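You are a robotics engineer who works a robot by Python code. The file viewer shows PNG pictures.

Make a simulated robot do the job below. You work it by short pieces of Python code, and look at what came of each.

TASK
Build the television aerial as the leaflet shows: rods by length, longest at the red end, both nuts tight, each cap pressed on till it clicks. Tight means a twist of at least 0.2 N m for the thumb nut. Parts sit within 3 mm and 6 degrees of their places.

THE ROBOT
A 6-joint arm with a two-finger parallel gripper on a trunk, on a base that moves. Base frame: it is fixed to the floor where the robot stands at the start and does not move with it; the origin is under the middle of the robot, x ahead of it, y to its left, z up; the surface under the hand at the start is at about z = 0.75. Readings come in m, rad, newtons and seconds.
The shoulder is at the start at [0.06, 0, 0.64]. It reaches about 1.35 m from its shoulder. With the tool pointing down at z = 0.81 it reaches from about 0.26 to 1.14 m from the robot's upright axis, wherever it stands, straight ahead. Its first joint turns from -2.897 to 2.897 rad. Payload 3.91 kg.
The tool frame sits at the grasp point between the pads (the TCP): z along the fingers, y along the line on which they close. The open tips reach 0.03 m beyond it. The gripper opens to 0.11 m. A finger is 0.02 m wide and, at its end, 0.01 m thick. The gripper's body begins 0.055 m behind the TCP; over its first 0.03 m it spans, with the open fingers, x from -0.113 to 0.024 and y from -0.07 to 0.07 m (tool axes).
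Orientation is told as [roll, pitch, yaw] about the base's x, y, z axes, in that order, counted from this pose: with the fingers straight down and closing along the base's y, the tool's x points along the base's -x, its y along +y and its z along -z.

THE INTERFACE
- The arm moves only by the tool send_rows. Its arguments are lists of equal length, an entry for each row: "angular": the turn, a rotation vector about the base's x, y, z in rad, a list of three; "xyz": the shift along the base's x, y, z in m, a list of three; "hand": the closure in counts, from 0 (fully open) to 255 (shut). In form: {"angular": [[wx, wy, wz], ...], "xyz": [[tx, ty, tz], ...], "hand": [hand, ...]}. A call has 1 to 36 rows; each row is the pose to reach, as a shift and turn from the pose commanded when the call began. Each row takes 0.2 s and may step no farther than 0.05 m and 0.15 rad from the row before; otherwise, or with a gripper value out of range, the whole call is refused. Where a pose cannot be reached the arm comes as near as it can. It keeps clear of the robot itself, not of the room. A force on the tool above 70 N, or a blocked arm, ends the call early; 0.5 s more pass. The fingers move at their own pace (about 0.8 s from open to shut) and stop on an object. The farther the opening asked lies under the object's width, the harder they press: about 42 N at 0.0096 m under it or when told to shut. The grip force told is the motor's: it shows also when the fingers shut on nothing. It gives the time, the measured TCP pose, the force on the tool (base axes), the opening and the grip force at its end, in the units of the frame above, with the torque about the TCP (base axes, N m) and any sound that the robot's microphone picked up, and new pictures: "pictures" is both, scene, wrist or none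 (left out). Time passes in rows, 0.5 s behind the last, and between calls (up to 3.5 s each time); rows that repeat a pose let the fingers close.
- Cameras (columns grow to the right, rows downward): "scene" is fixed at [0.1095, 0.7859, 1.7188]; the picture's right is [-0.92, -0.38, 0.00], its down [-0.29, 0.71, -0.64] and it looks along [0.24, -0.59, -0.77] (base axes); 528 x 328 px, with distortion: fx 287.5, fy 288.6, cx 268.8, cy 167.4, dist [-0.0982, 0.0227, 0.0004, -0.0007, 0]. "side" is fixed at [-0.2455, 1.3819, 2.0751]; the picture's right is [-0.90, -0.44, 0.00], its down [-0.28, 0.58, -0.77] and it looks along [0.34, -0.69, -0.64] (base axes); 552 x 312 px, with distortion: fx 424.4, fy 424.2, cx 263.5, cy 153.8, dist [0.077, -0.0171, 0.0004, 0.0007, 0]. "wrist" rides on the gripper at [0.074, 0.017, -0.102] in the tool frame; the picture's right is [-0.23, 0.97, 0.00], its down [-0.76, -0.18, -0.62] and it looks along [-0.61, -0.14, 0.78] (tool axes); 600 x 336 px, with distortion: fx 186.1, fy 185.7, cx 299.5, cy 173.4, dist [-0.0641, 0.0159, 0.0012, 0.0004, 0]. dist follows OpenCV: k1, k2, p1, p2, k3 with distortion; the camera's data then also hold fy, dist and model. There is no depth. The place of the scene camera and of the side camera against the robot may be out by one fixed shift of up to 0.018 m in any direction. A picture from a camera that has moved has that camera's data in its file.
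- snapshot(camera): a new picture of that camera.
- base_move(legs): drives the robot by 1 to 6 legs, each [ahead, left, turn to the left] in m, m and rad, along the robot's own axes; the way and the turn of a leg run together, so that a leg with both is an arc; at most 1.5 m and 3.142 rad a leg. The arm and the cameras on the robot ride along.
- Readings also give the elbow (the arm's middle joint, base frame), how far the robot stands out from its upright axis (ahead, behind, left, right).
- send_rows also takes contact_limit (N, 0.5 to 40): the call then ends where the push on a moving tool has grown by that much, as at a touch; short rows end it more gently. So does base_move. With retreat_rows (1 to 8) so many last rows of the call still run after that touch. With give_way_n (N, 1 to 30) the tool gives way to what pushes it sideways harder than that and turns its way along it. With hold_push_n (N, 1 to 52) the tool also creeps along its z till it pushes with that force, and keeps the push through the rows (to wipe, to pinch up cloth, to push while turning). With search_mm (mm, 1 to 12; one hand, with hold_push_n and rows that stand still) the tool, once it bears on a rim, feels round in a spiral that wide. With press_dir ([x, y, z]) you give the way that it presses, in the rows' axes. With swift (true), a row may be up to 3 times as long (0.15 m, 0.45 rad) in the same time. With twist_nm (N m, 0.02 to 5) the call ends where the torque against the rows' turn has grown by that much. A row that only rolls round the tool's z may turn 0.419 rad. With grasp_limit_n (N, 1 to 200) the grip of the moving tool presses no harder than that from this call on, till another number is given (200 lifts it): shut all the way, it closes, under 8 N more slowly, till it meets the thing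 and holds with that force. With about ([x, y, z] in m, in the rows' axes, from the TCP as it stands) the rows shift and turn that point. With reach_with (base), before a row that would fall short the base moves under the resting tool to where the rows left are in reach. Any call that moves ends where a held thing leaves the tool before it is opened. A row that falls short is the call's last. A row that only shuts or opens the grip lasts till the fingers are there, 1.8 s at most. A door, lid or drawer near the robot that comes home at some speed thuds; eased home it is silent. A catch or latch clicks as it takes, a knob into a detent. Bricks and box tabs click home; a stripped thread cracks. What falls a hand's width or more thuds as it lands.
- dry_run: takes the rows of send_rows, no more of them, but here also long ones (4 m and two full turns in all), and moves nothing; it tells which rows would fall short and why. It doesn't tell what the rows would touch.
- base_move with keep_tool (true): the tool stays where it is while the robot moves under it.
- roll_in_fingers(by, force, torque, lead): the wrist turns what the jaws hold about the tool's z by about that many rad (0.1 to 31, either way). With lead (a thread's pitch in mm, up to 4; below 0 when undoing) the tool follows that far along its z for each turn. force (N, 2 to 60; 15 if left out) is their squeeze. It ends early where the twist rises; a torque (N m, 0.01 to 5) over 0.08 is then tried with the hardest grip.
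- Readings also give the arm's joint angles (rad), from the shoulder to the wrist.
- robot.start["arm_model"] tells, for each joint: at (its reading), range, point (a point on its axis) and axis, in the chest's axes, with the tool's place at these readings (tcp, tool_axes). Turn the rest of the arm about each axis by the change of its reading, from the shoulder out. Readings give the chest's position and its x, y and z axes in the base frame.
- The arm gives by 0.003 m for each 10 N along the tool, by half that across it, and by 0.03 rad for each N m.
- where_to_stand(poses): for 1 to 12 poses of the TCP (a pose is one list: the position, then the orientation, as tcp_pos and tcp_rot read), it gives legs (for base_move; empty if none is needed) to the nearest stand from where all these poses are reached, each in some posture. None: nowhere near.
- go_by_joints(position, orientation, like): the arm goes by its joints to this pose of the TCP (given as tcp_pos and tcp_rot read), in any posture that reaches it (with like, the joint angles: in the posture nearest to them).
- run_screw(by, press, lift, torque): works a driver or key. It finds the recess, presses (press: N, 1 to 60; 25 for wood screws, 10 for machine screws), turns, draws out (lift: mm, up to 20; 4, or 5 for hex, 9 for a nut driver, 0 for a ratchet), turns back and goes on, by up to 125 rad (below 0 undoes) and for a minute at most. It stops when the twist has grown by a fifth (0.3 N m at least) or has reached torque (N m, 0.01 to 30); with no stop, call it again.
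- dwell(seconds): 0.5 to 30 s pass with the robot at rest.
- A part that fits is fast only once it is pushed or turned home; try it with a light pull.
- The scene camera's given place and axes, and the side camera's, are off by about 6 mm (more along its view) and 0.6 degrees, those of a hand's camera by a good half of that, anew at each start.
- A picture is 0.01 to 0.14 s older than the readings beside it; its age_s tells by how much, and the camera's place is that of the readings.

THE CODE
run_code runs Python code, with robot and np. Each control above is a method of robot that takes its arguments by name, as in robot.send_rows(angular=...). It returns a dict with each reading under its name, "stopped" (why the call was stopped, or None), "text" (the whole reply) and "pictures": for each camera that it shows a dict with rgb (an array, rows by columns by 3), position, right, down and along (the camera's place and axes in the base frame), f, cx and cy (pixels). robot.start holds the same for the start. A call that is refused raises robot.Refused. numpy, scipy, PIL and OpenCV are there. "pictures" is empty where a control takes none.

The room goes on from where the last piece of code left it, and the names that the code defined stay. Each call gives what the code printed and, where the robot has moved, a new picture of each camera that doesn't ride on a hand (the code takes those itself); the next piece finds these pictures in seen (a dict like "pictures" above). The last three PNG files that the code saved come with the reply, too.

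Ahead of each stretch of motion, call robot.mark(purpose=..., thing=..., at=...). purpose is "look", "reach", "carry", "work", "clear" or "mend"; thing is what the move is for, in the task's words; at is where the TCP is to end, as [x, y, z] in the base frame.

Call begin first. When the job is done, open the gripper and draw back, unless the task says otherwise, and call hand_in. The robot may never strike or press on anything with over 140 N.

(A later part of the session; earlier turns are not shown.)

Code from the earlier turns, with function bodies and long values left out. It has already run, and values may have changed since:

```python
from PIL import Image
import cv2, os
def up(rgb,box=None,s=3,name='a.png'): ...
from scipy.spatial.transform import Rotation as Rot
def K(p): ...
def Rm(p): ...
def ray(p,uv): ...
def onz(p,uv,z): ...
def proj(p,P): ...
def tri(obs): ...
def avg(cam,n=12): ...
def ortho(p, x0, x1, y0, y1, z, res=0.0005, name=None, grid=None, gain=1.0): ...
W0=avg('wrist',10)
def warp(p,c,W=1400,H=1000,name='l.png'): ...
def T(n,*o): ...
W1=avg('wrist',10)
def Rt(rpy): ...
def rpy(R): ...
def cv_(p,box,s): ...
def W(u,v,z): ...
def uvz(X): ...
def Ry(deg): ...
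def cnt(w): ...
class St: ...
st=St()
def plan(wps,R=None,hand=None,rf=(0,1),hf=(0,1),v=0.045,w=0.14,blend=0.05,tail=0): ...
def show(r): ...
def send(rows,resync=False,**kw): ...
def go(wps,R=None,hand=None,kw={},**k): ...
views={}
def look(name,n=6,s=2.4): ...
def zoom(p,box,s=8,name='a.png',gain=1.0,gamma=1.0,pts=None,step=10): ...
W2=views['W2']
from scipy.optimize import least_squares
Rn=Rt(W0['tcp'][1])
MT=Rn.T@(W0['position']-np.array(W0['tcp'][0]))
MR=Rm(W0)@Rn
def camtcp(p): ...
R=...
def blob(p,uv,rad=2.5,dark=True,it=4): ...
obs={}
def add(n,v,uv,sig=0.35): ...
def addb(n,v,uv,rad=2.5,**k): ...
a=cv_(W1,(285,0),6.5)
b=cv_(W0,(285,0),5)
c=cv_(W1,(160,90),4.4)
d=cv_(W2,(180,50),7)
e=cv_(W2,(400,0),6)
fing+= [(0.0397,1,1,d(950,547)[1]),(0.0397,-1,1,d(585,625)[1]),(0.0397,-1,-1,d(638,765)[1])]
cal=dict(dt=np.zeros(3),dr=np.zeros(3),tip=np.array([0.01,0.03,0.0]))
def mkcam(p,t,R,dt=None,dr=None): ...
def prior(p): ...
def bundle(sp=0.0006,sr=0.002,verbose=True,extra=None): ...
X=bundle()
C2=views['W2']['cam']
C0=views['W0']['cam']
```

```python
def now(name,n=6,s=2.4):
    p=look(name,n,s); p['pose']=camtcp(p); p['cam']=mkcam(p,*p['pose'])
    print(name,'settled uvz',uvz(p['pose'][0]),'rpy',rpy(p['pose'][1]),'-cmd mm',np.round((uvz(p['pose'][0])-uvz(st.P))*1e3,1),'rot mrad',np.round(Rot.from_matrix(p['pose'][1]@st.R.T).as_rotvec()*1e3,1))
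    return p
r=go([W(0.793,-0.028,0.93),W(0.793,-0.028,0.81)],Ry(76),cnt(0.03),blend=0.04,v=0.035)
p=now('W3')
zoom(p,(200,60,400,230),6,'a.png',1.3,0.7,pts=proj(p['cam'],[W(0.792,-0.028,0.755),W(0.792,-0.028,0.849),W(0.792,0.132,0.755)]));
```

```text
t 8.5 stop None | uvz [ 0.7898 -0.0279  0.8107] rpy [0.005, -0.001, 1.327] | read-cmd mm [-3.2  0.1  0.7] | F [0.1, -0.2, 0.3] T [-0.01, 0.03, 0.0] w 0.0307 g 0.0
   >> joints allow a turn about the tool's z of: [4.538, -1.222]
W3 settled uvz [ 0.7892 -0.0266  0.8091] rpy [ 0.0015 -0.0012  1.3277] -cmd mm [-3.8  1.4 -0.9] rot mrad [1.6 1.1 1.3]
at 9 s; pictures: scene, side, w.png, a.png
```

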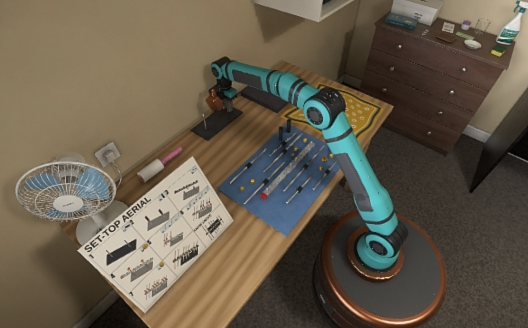

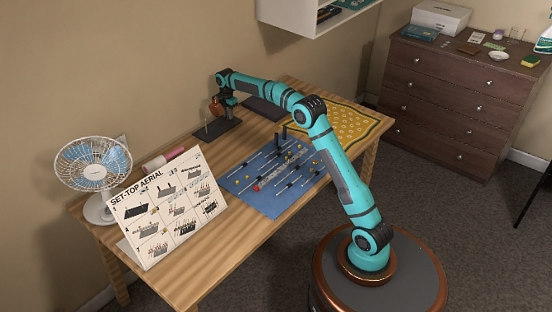

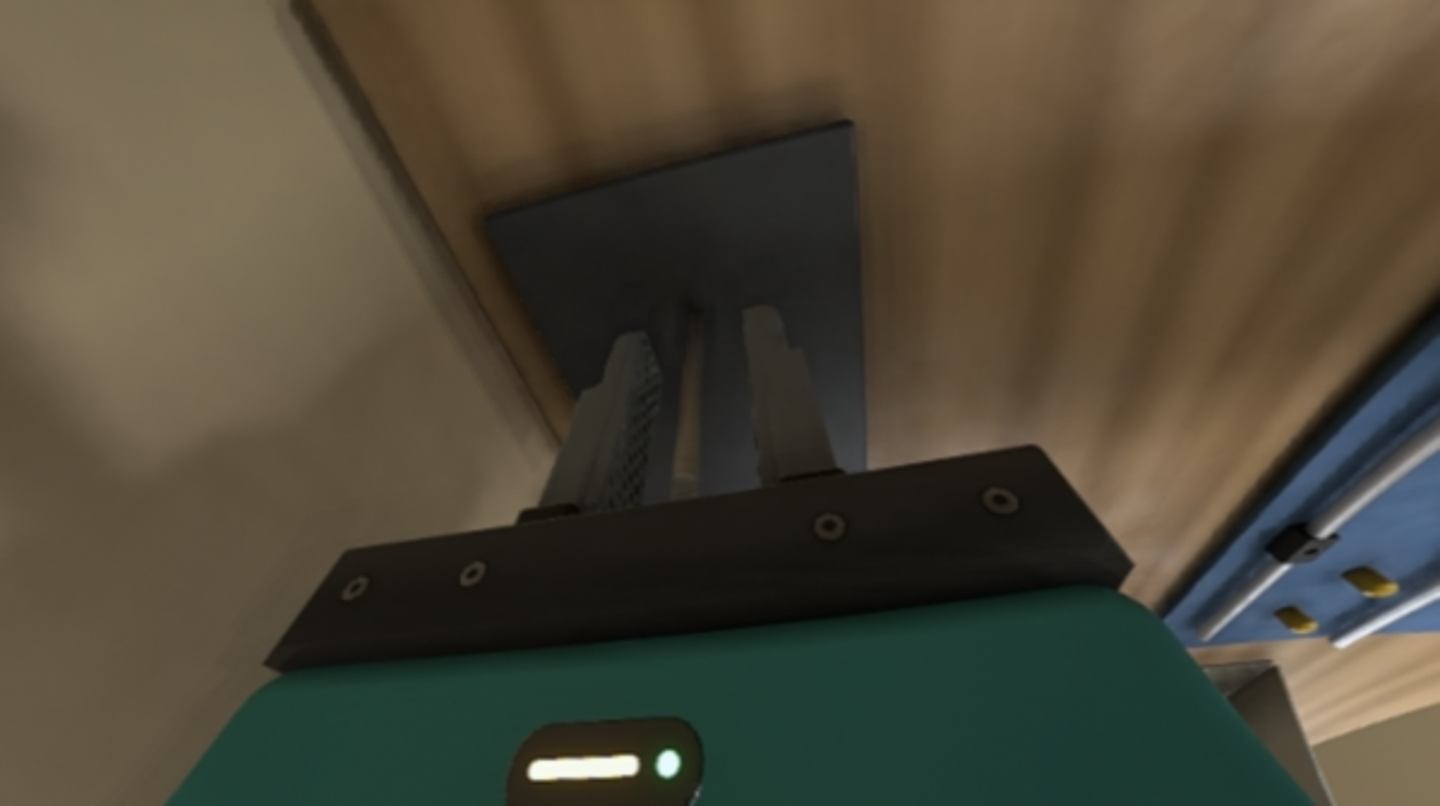

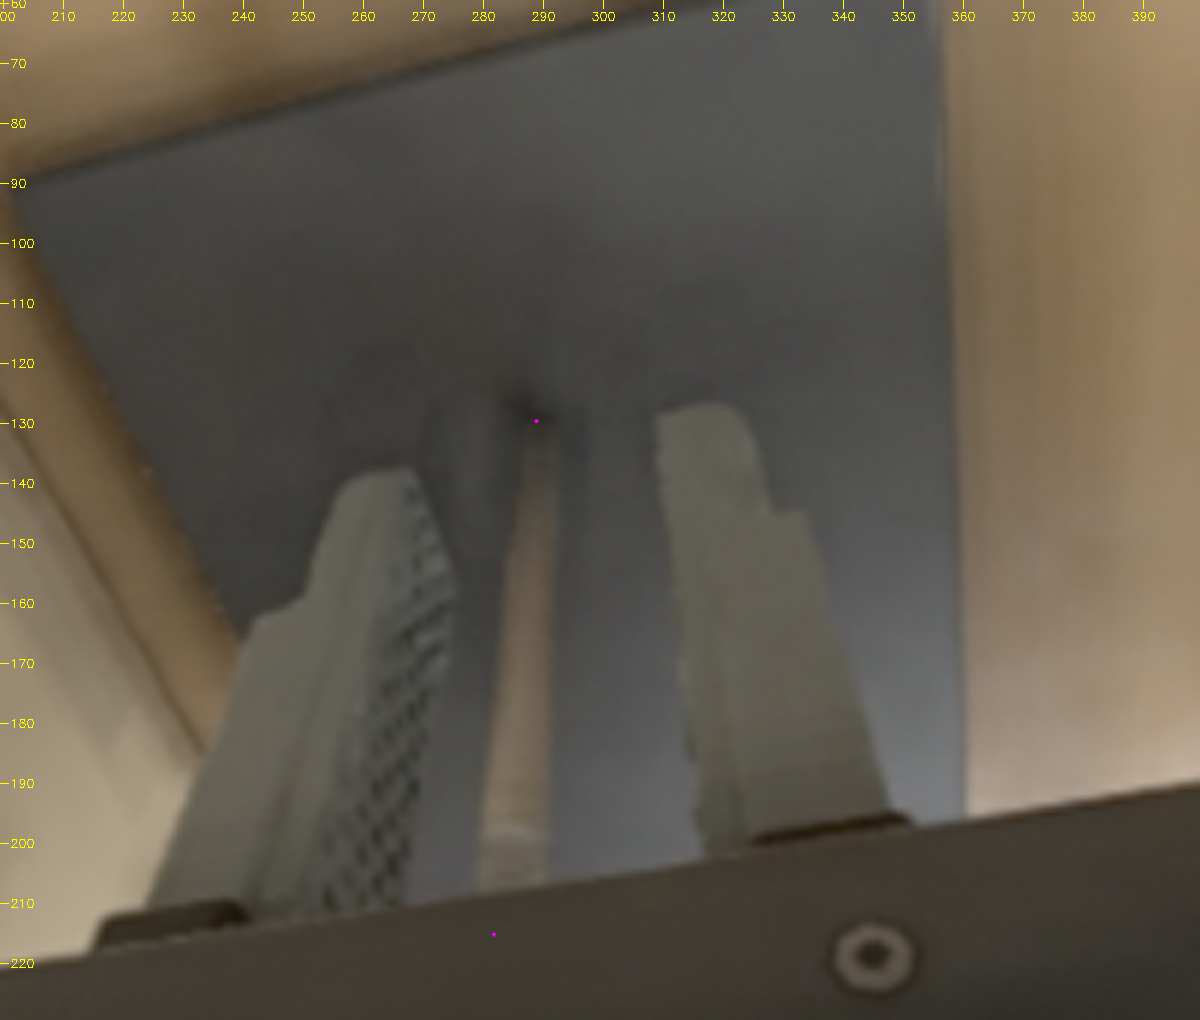

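```python
def rel(d,hand=None,n=1,hold=0,**kw):
    d=np.array(d,float); h=st.hand if hand is None else hand
    rows=dict(angular=[[0,0,0]]*(n+hold),xyz=[(d*(i+1)/n).tolist() for i in range(n)]+[d.tolist()]*hold,hand=[h]*(n+hold))
    return send(rows,**kw)
r=rel(W(0.002,-0.001,0),255,1,3)
robot.mark(purpose='carry',thing='aerial base, away from the wall',at=W(0.65,-0.028,0.81).tolist())
r=rel(W(0,0,0.018),None,4,2,contact_limit=25)
p=now('W4')
```

```text
t 9.4 stop None | uvz [ 0.7907 -0.0283  0.8104] rpy [0.003, -0.001, 1.327] | read-cmd mm [-4.3  0.7  0.4] | F [-7.6, 1.0, -0.7] T [-0.09, -0.44, 0.05] w 0.0058 g 42.0
   >> mean force: [-2.8, 2.69, 1.32]
   >> joints allow a turn about the tool's z of: [4.538, -1.222]
t 11.0 stop None | uvz [ 0.7923 -0.0284  0.8236] rpy [-0.001, 0.004, 1.329] | read-cmd mm [-2.7  0.6 -4.4] | F [0.5, 2.4, -15.3] T [-0.52, 0.19, -0.03] w 0.0058 g 42.3
   >> mean force: [0.15, 2.45, -14.71]
   >> joints allow a turn about the tool's z of: [4.538, -1.222]
W4 settled uvz [ 0.7916 -0.0286  0.8225] rpy [0.0003 0.0054 1.3278] -cmd mm [-3.4  0.4 -5.5] rot mrad [-5.1  1.5  1.3]
at 11 s; pictures: scene, side, w.png
```

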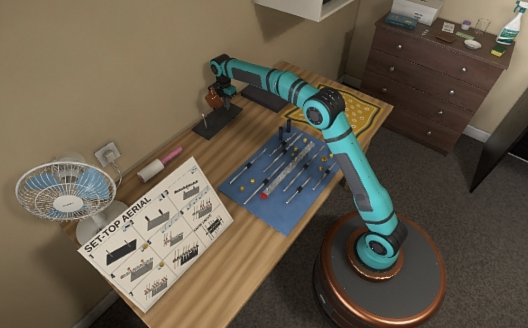

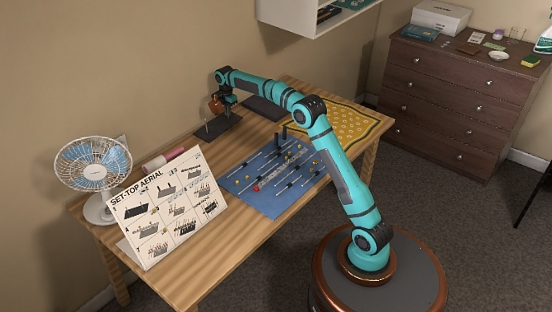

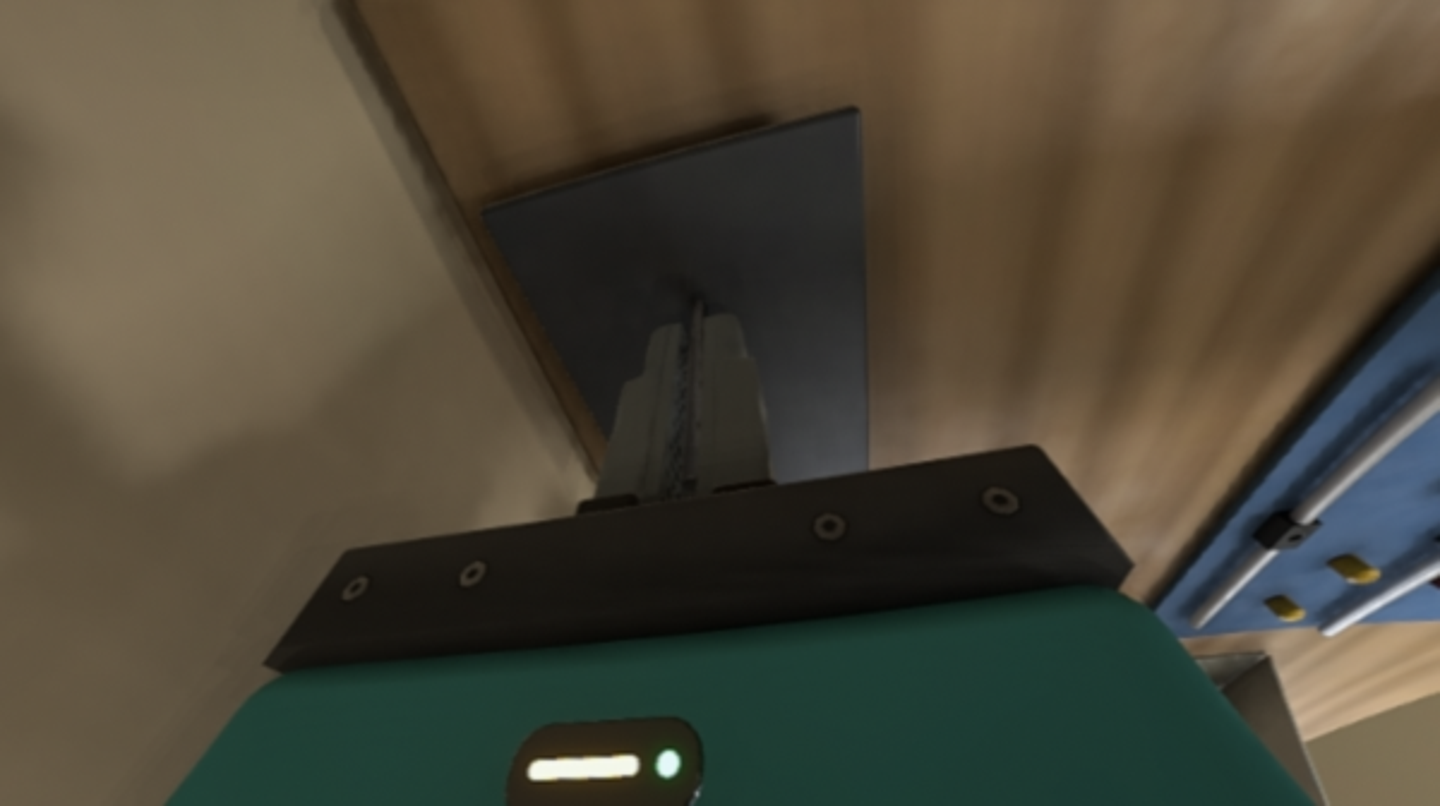

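```python
def swing(piv,deg,N,dz_end=0,shift=np.zeros(3),nz=3):
    xyz=[];ang=[]
    for i in range(1,N+1):
        s=i/N; s=s*s*(3-2*s)
        rv=np.array([0,0,np.radians(deg)*s]); arm=st.P-piv; arm[2]=0
        xyz.append(Rot.from_rotvec(rv).apply(arm)-arm+shift*s); ang.append(rv)
    for i in range(1,nz+1):
        s=i/nz; s=s*s*(3-2*s)
        xyz.append(xyz[N-1]+[0,0,dz_end*s]); ang.append(ang[N-1])
    return dict(angular=[a_.tolist() for a_ in ang],xyz=[x.tolist() for x in xyz],hand=[st.hand]*len(xyz))
robot.mark(purpose='carry',thing='aerial base, right end away from the wall',at=W(0.71,-0.011,0.81).tolist())
r=send(swing(W(0.795,0.182,0),-23,9,-0.018,nz=4))
p=now('W5')
```

```text
t 13.9 stop None | uvz [ 0.7092 -0.0136  0.811 ] rpy [0.002, -0.016, 0.923] | read-cmd mm [-3.4 -1.4  1. ] | F [-4.2, -3.6, -5.7] T [0.03, -0.36, 0.04] w 0.0058 g 42.1
   >> joints allow a turn about the tool's z of: [4.189, -1.745]
W5 settled uvz [ 0.7083 -0.0137  0.8119] rpy [-0.0008 -0.0174  0.9224] -cmd mm [-4.3 -1.5  1.9] rot mrad [ 13.4 -11.2  -2.7]
at 14 s; pictures: scene, side, w.png
```

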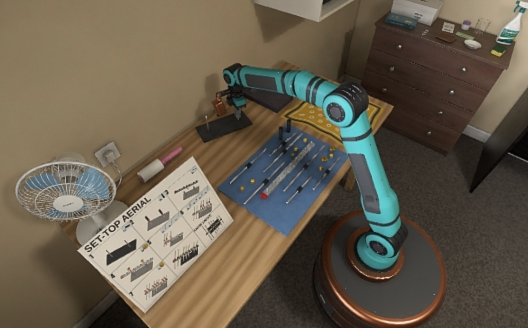

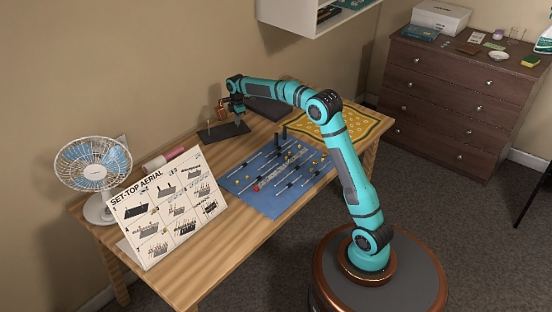

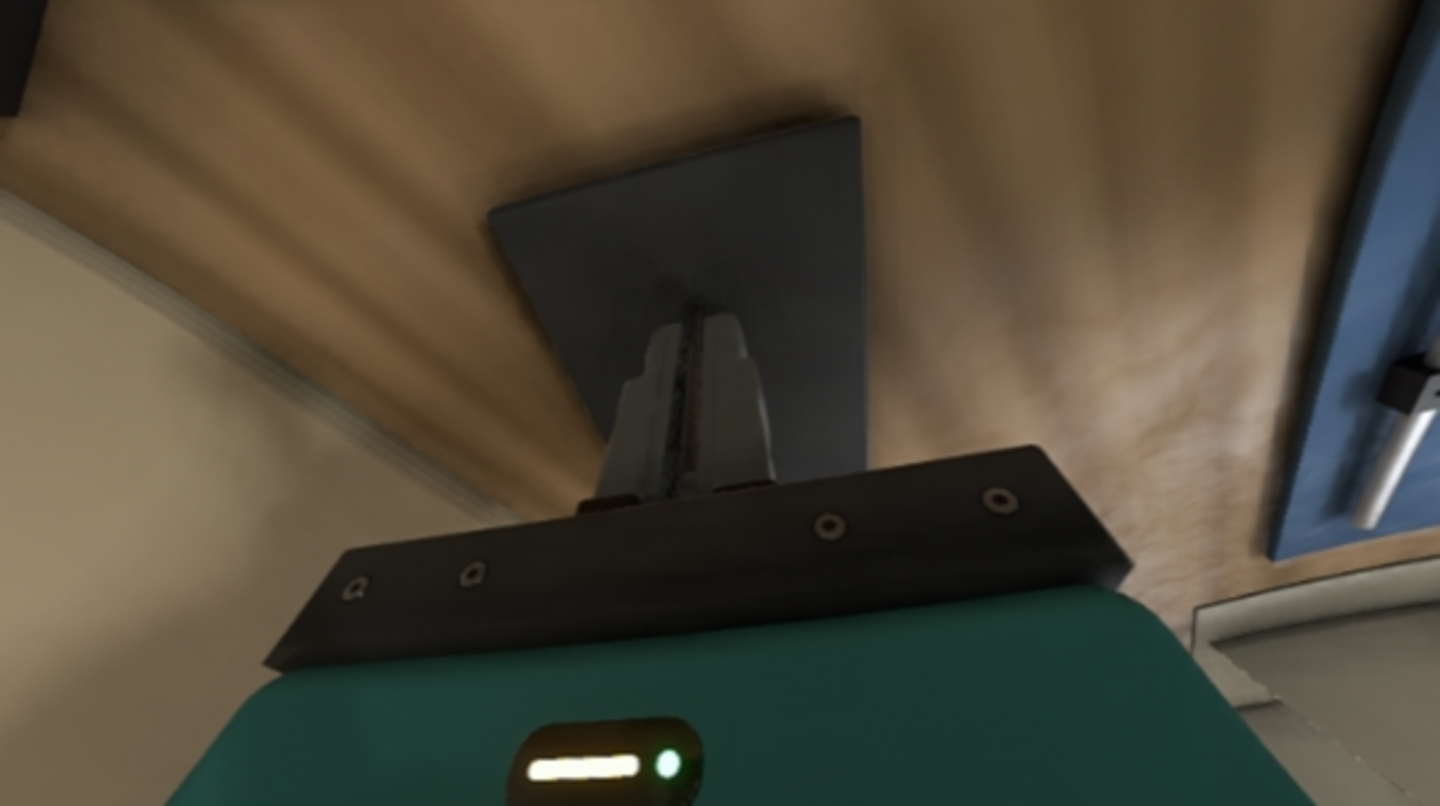

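```python
f=cv_(p,(0,0),2.4); C=p['cam']
q=[uvz(onz(C,f(*a_)[1],0.757)[0]) for a_ in [(858,119),(490,216),(868,468),(601,435)]]
print(q); ax=(q[2]-q[0])/np.linalg.norm(q[2]-q[0])+(q[3]-q[1])/np.linalg.norm(q[3]-q[1]); ax/=np.linalg.norm(ax)
sL=(q[0]+q[1])/2+0.21*ax; print(ax,np.degrees(np.arctan2(ax[0],ax[1])),sL,(q[0]+q[1])/2+0.05*ax)
robot.mark(purpose='clear',thing='aerial base, right stud',at=(st.P+[0,0,0.09]).tolist())
r=send(dict(angular=[[0,0,0]]*3,xyz=[[0,0,-0.003]]*3,hand=[255,cnt(0.035),cnt(0.035)]))
tgt=W(sL[0]+0.0035,sL[1],0.81)
robot.mark(purpose='reach',thing='aerial base, by its left stud',at=tgt.tolist())
up1=st.P.copy(); up1[2]=0.915; up2=tgt.copy(); up2[2]=0.915
r=go([up1,up2,tgt],blend=0.03,v=0.04)
p=now('W6')
```

```text
[array([ 0.6348, -0.0363,  0.757 ]), array([ 0.7434, -0.082 ,  0.757 ]), array([0.6931, 0.1015, 0.757 ]), array([0.783 , 0.0083, 0.757 ])]
[0.3958 0.9183 0.    ] 23.31672625486026 [0.7722 0.1337 0.757 ] [ 0.7089 -0.0132  0.757 ]
t 14.9 stop None | uvz [ 0.7097 -0.0123  0.8072] rpy [0.001, -0.001, 0.925] | read-cmd mm [-2.9 -0.1  0.2] | F [-0.6, -0.2, 1.0] T [-0.02, 0.03, 0.01] w 0.0348 g 0.1
   >> mean force: [-0.33, -0.13, 0.45]
   >> joints allow a turn about the tool's z of: [4.189, -1.745]
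t 17.6 stop None | uvz [0.7731 0.1347 0.8116] rpy [0.001, -0.001, 0.925] | read-cmd mm [-2.6  1.   1.6] | F [-1.0, 0.0, 0.1] T [-0.02, 0.02, 0.01] w 0.0348 g 0.1
   >> joints allow a turn about the tool's z of: [4.014, -1.92]
W6 settled uvz [0.772  0.1347 0.8098] rpy [ 0.0009 -0.0016  0.9225] -cmd mm [-3.7  1.  -0.2] rot mrad [ 1.8 -0.3 -2.6]
at 18 s; pictures: scene, side, w.png
```

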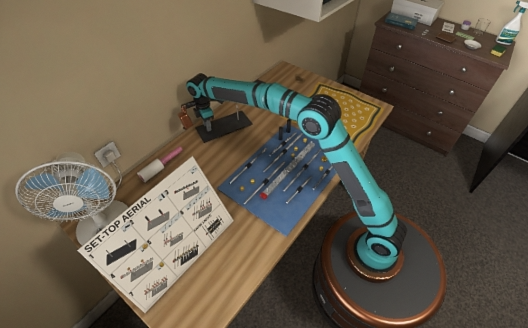

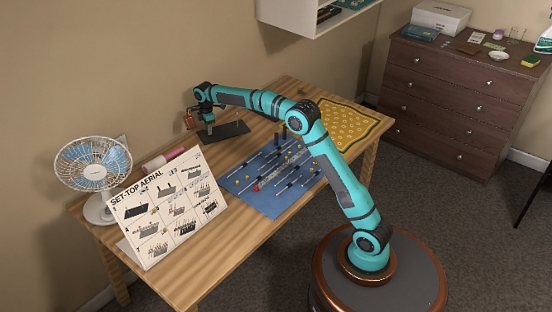

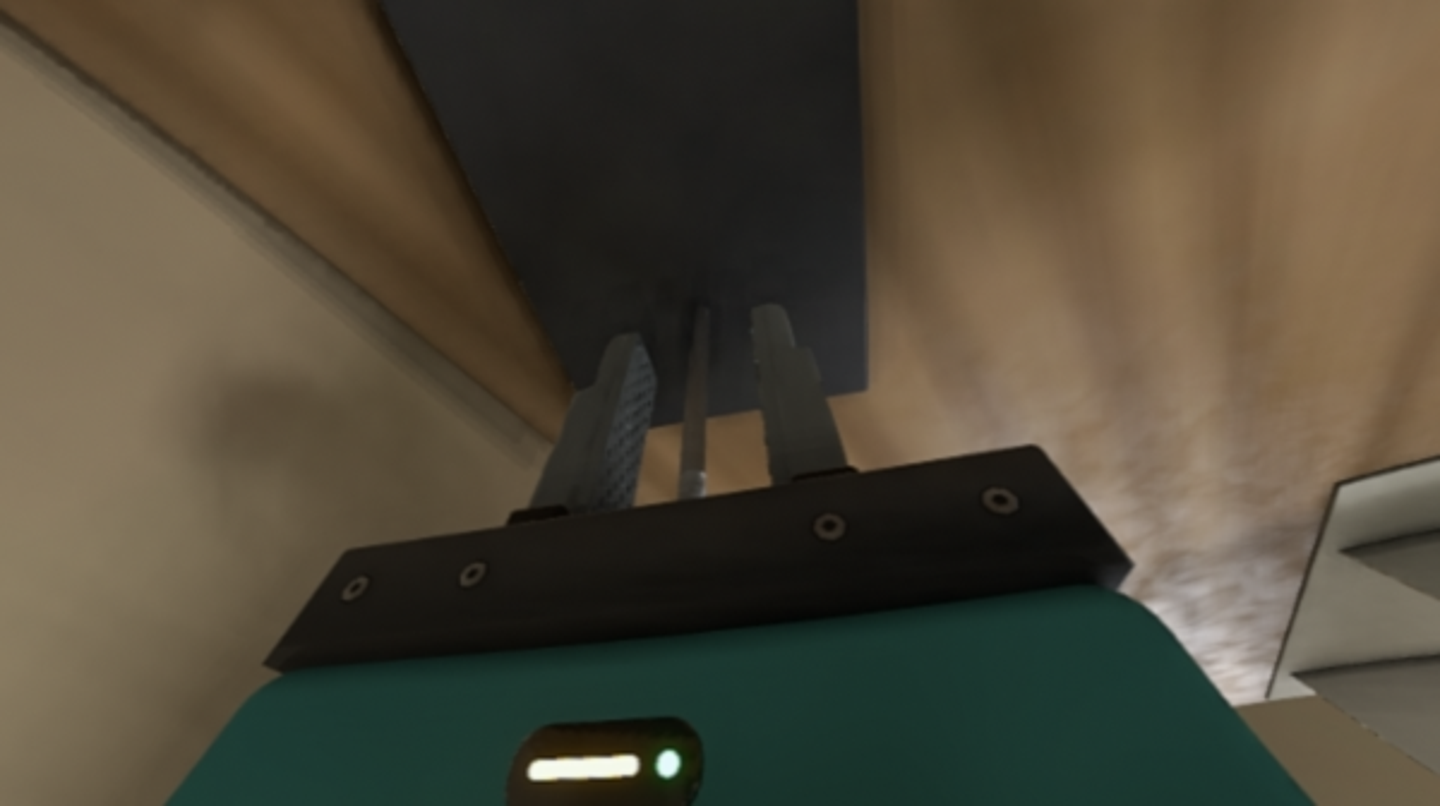

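```python
r=rel([0,0,0],255,1,1)
robot.mark(purpose='carry',thing='aerial base, left end away from the wall',at=W(0.69,0.183,0.81).tolist())
ss=lambda s:(lambda t:t*t*(3-2*t))(np.clip(s,0,1))
piv=W(0.689+0.0037,-0.059,0); arm=st.P-piv; arm[2]=0
xyz=[];ang=[]
for i in range(1,21):
    rv=np.array([0,0,np.radians(23.3)*ss((i-3)/9)])
    xyz.append((Rot.from_rotvec(rv).apply(arm)-arm+W(0,0.032,0)*ss((i-9)/7)+np.array([0,0,0.016*ss(i/4)-0.018*ss((i-15)/5)])).tolist()); ang.append(rv.tolist())
r=send(dict(angular=ang,xyz=xyz,hand=[255]*20))
p=now('W7')
```

```text
t 18.6 stop None | uvz [0.7725 0.1357 0.8101] rpy [0.001, 0.001, 0.925] | read-cmd mm [-3.2  2.   0.1] | F [-4.0, 1.3, 5.8] T [-1.33, -1.36, -0.01] w 0.0057 g 41.8
   >> mean force: [-1.55, 0.81, 1.17]
   >> joints allow a turn about the tool's z of: [4.014, -1.92]
t 22.8 stop None | uvz [0.6881 0.1857 0.8098] rpy [0.0, 0.005, 1.337] | read-cmd mm [-4.6  2.9  1.8] | F [-4.2, 6.0, -2.4] T [-0.65, -0.82, -0.04] w 0.0057 g 41.8
   >> joints allow a turn about the tool's z of: [4.363, -1.571]
W7 settled uvz [0.6891 0.1852 0.811 ] rpy [-0.0002  0.0052  1.3336] -cmd mm [-3.6  2.4  3. ] rot mrad [-5.1  1.   2. ]
at 23 s; pictures: scene, side, w.png
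```

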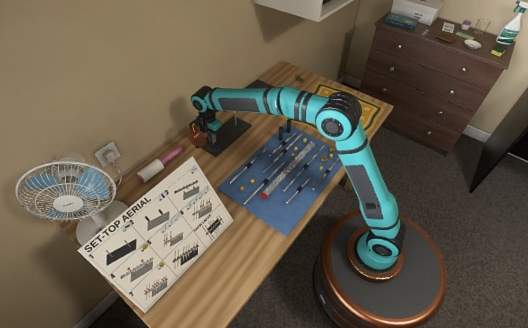

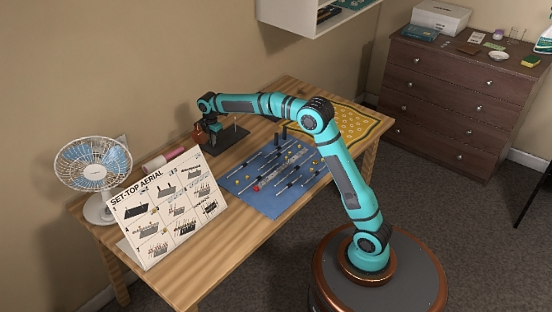

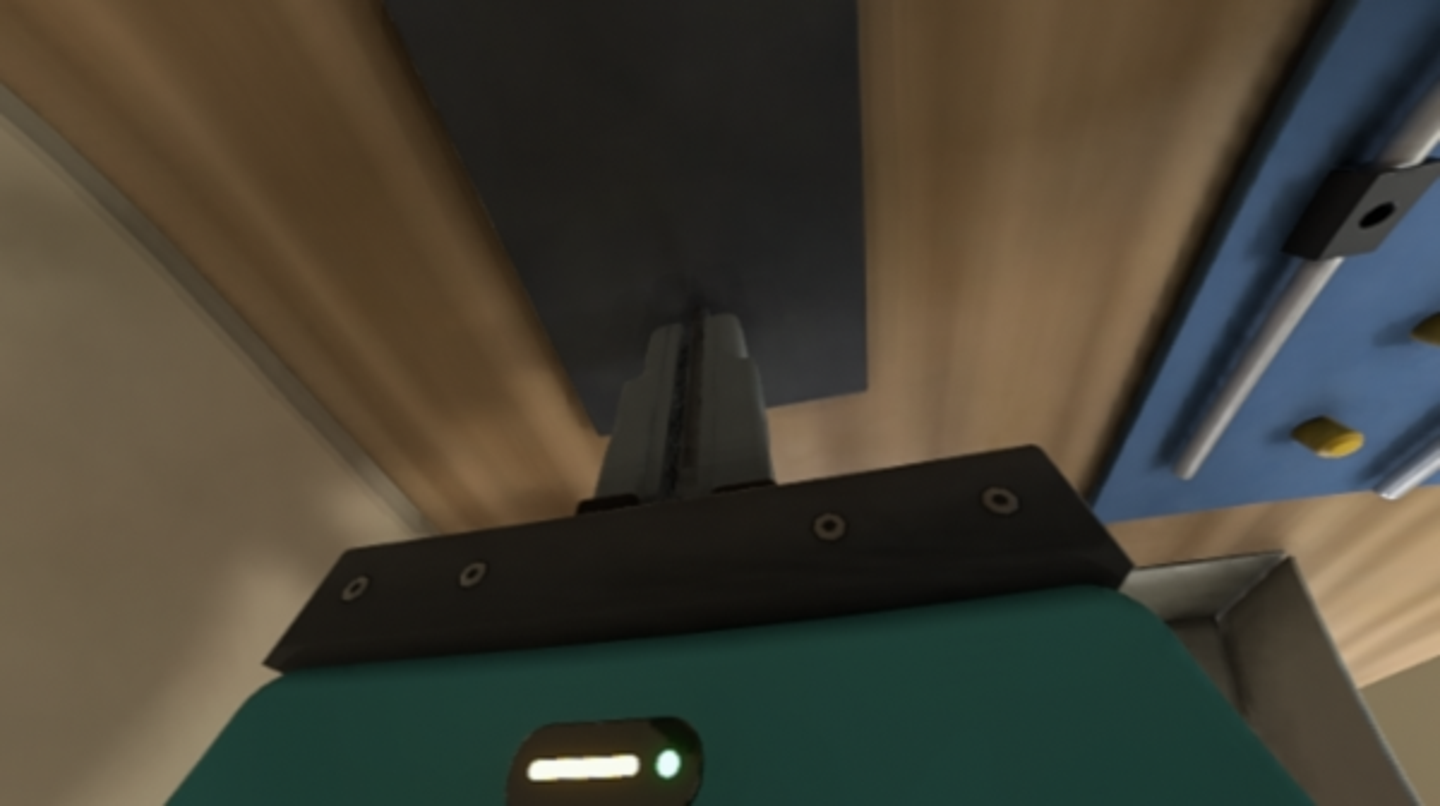

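```python
robot.mark(purpose='clear',thing='aerial base, left stud',at=(st.P+[0,0,0.1]).tolist())
r=send(dict(angular=[[0,0,0]]*2,xyz=[[0,0,-0.002]]*2,hand=[cnt(0.04)]*2))
robot.mark(purpose='reach',thing='first spacer sleeve',at=W(0.4623,-0.0307,0.815).tolist())
up1=st.P.copy(); up1[2]=0.935
r=go([up1,W(0.463,-0.031,0.93),W(0.463,-0.031,0.875)],Ry(76),blend=0.045)
p=now('W8')
```

```text
t 23.5 stop None | uvz [0.6901 0.183  0.8061] rpy [-0.004, 0.003, 1.335] | read-cmd mm [-2.6  0.2  0.1] | F [0.0, 0.0, -0.3] T [0.0, 0.03, 0.01] w 0.0399 g 0.1
   >> joints allow a turn about the tool's z of: [4.363, -1.571]
t 26.7 stop None | uvz [ 0.4602 -0.0296  0.8743] rpy [0.0, 0.0, 1.326] | read-cmd mm [-2.8  1.4 -0.7] | F [0.1, 0.9, 0.4] T [0.0, 0.01, -0.01] w 0.0399 g 0.2
   >> joints allow a turn about the tool's z of: [4.712, -1.222]
W8 settled uvz [ 0.4594 -0.0295  0.8745] rpy [-0.0013 -0.0018  1.327 ] -cmd mm [-3.6  1.5 -0.5] rot mrad [ 1.5 -1.7  0.6]
at 27 s; pictures: scene, side, w.png
```

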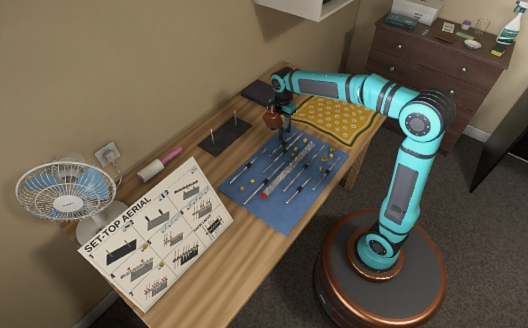

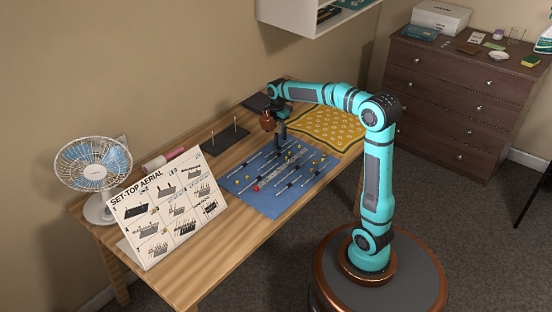

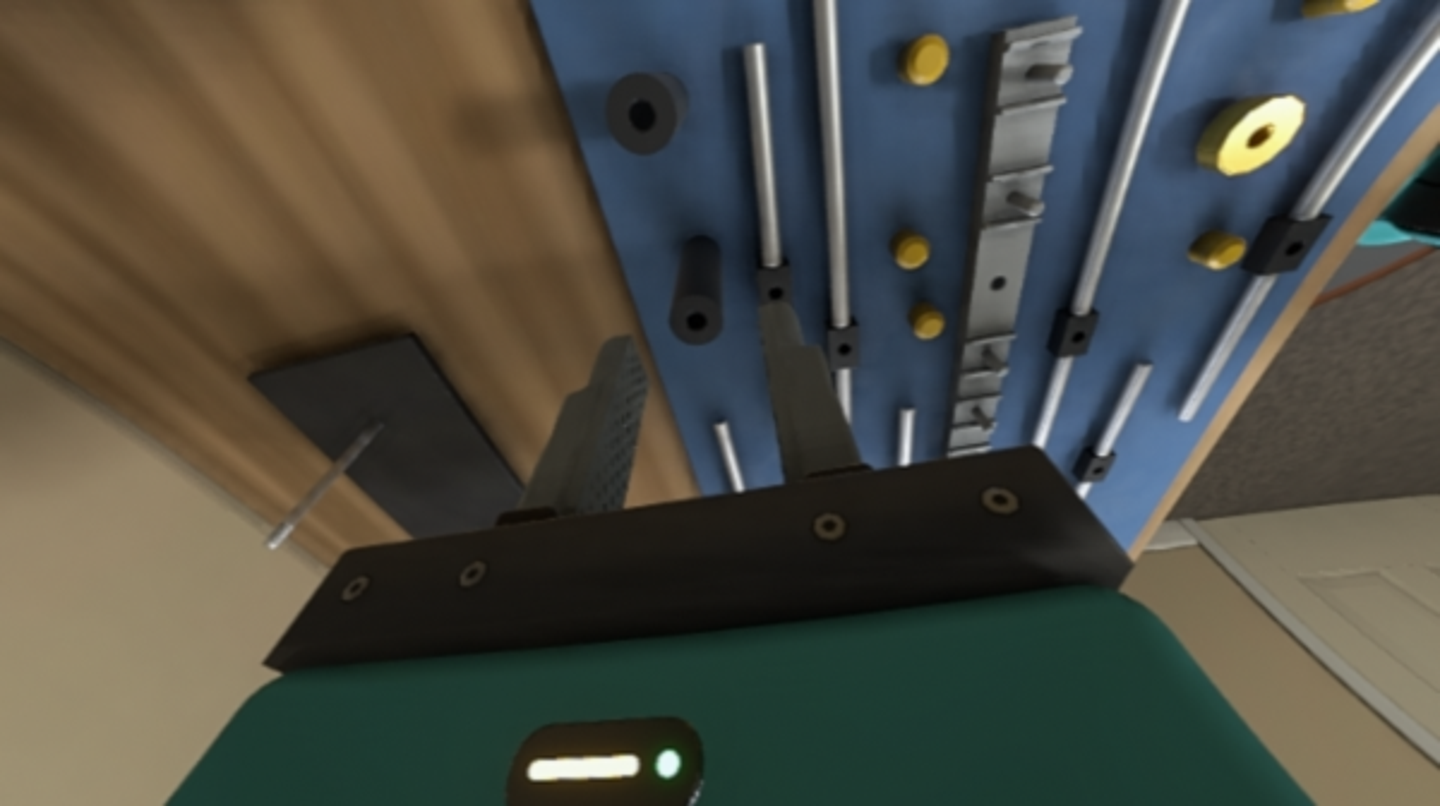

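```python
def auto(v,names,dia=0.007,verbose=True):
    p=views[v]
    for n in names:
        uv=proj(p['cam'],X[n])[0]; dep=(X[n]-p['cam']['position'])@p['cam']['along']
        rad=max(2.0,0.85*dia*186/dep)
        q=blob(p,uv,rad); 
        if verbose: print(n,v,q.round(2),(q-uv).round(2),'rad',round(rad,1))
        add(n,v,q,0.25)
auto('W8',['sl1','sl2','hubA','hubC','hR','hubG']); auto('W7',['hubE'])
f=cv_(views['W8'],(0,0),2.4)
addb('hubD','W8',f(775,293)[1],4); addb('hubF','W8',f(1295,247)[1],4)
fing+=[]
X=bundle()
zoom(views['W8'],(240,0,420,170),7,'a.png',1.3,0.7)
zoom(views['W8'],(400,0,600,190),6,'b.png',1.0,0.8)
zoom(views['W8'],(90,125,240,240),8,'c.png',1.3,0.7);
```

```text
sl1 W8 [289.76 133.59] [0.94 1.21] rad 6.9
sl2 W8 [267.25  47.89] [1.73 1.42] rad 9.2
hubA W8 [448.9  140.01] [0.05 0.47] rad 4.8
hubC W8 [351.41 145.12] [0.49 0.73] rad 4.7
hR W8 [415.42 117.67] [0.17 0.89] rad 5.3
hubG W8 [457.11 195.7 ] [-0.29  0.54] rad 3.8
hubE W7 [573.23  89.38] [ 2.05 -0.28] rad 8.4
hubD W8 [322.7663 121.8751] [0.1413 0.0834]
hubF W8 [538.6962 103.2484] [-0.5955  0.6234]
cost 14.574288833688199 n 52 {'dt': array([-0.0034,  0.0041,  0.004 ]), 'dr': array([ 0.0067, -0.0091,  0.0002]), 'tip': array([0.0096, 0.03  , 0.0005])} sd [0.0006 0.0005 0.001  0.0023 0.0024 0.0024]
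W0 [-0.2155 -0.0192 -0.0118 -0.8232  0.6472 -1.455 ]
W1 [ 0.0667  0.2059  0.0609  1.0011 -0.4488  0.1095]
W2 [-0.2065  0.1837 -0.1174  0.0473 -0.554   1.3122]
W7 [ 0.1651  0.1444 -0.0762  0.0199 -0.252  -0.4344]
W8 [ 0.1902 -0.5149  0.1446  0.4664  0.7683  0.6137]
sl1 [ 0.462  -0.0303  0.8261] {'W1': [0.0, 0.2], 'W0': [0.1, -0.1], 'W2': [-0.0, 0.1], 'W8': [-0.0, -0.1]}
sl2 [ 0.4611 -0.0951  0.8251] {'W1': [-0.0, -0.1], 'W0': [0.0, -0.1], 'W8': [-0.1, 0.0]}
hubE [0.4754 0.19   0.7688] {'W1': [-0.0, -0.1], 'W0': [-0.0, 0.1], 'W2': [0.2, 0.0], 'W7': [-0.0, 0.0]}
hubA [0.2747 0.0495 0.7686] {'W1': [-0.1, -0.1], 'W2': [-0.0, -0.1], 'W8': [-0.0, 0.1]}
hubB [0.3637 0.2167 0.7689] {'W1': [-0.0, -0.0], 'W2': [-0.0, 0.0]}
hubC [0.3992 0.0303 0.7684] {'W1': [0.0, -0.0], 'W2': [0.0, 0.0], 'W8': [-0.0, -0.0]}
hubD [ 0.4302 -0.0087  0.7689] {'W1': [0.0, 0.0], 'W8': [0.0, -0.0]}
hR [0.3233 0.0087 0.7689] {'W1': [0.1, 0.1], 'W2': [-0.0, -0.1], 'W8': [0.0, -0.0]}
hL [0.3251 0.1687 0.7689] {'W1': [0.0, 0.0], 'W2': [-0.0, -0.0]}
hubG [0.2312 0.1636 0.7694] {'W2': [-0.1, 0.0], 'W1': [0.1, 0.4], 'W8': [0.1, -0.0]}
matfr [ 0.501  -0.1398  0.7562] {'W1': [0.1, 0.0], 'W0': [-0.0, -0.0]}
matfl [0.5067 0.3592 0.7566] {'W1': [0.0, 0.0], 'W0': [-0.0, -0.0]}
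p_nr [ 0.7321 -0.0775  0.7524] {'W1': [-0.2, -0.1], 'W0': [0.0, 0.1], 'W2': [0.1, 0.0]}
p_nl [0.7316 0.183  0.754 ] {'W1': [0.4, 0.1], 'W0': [-0.3, 0.0], 'W2': [0.1, -0.1]}
p_fr [ 0.8485 -0.0782  0.7607] {'W0': [-0.1, 0.0], 'W2': [0.0, 0.0]}
sR [ 0.8    -0.0225  0.8331] {'W0': [-0.0, -0.0], 'W2': [0.0, 0.0]}
[[-0.3, -0.2], [-0.1, 0.1], [0.3, -0.3], [0.0, 0.4], [0.0, 0.2], [-0.0, 0.0], [0.2, 0.1]]
at 27 s; pictures: a.png, b.png, c.png
```

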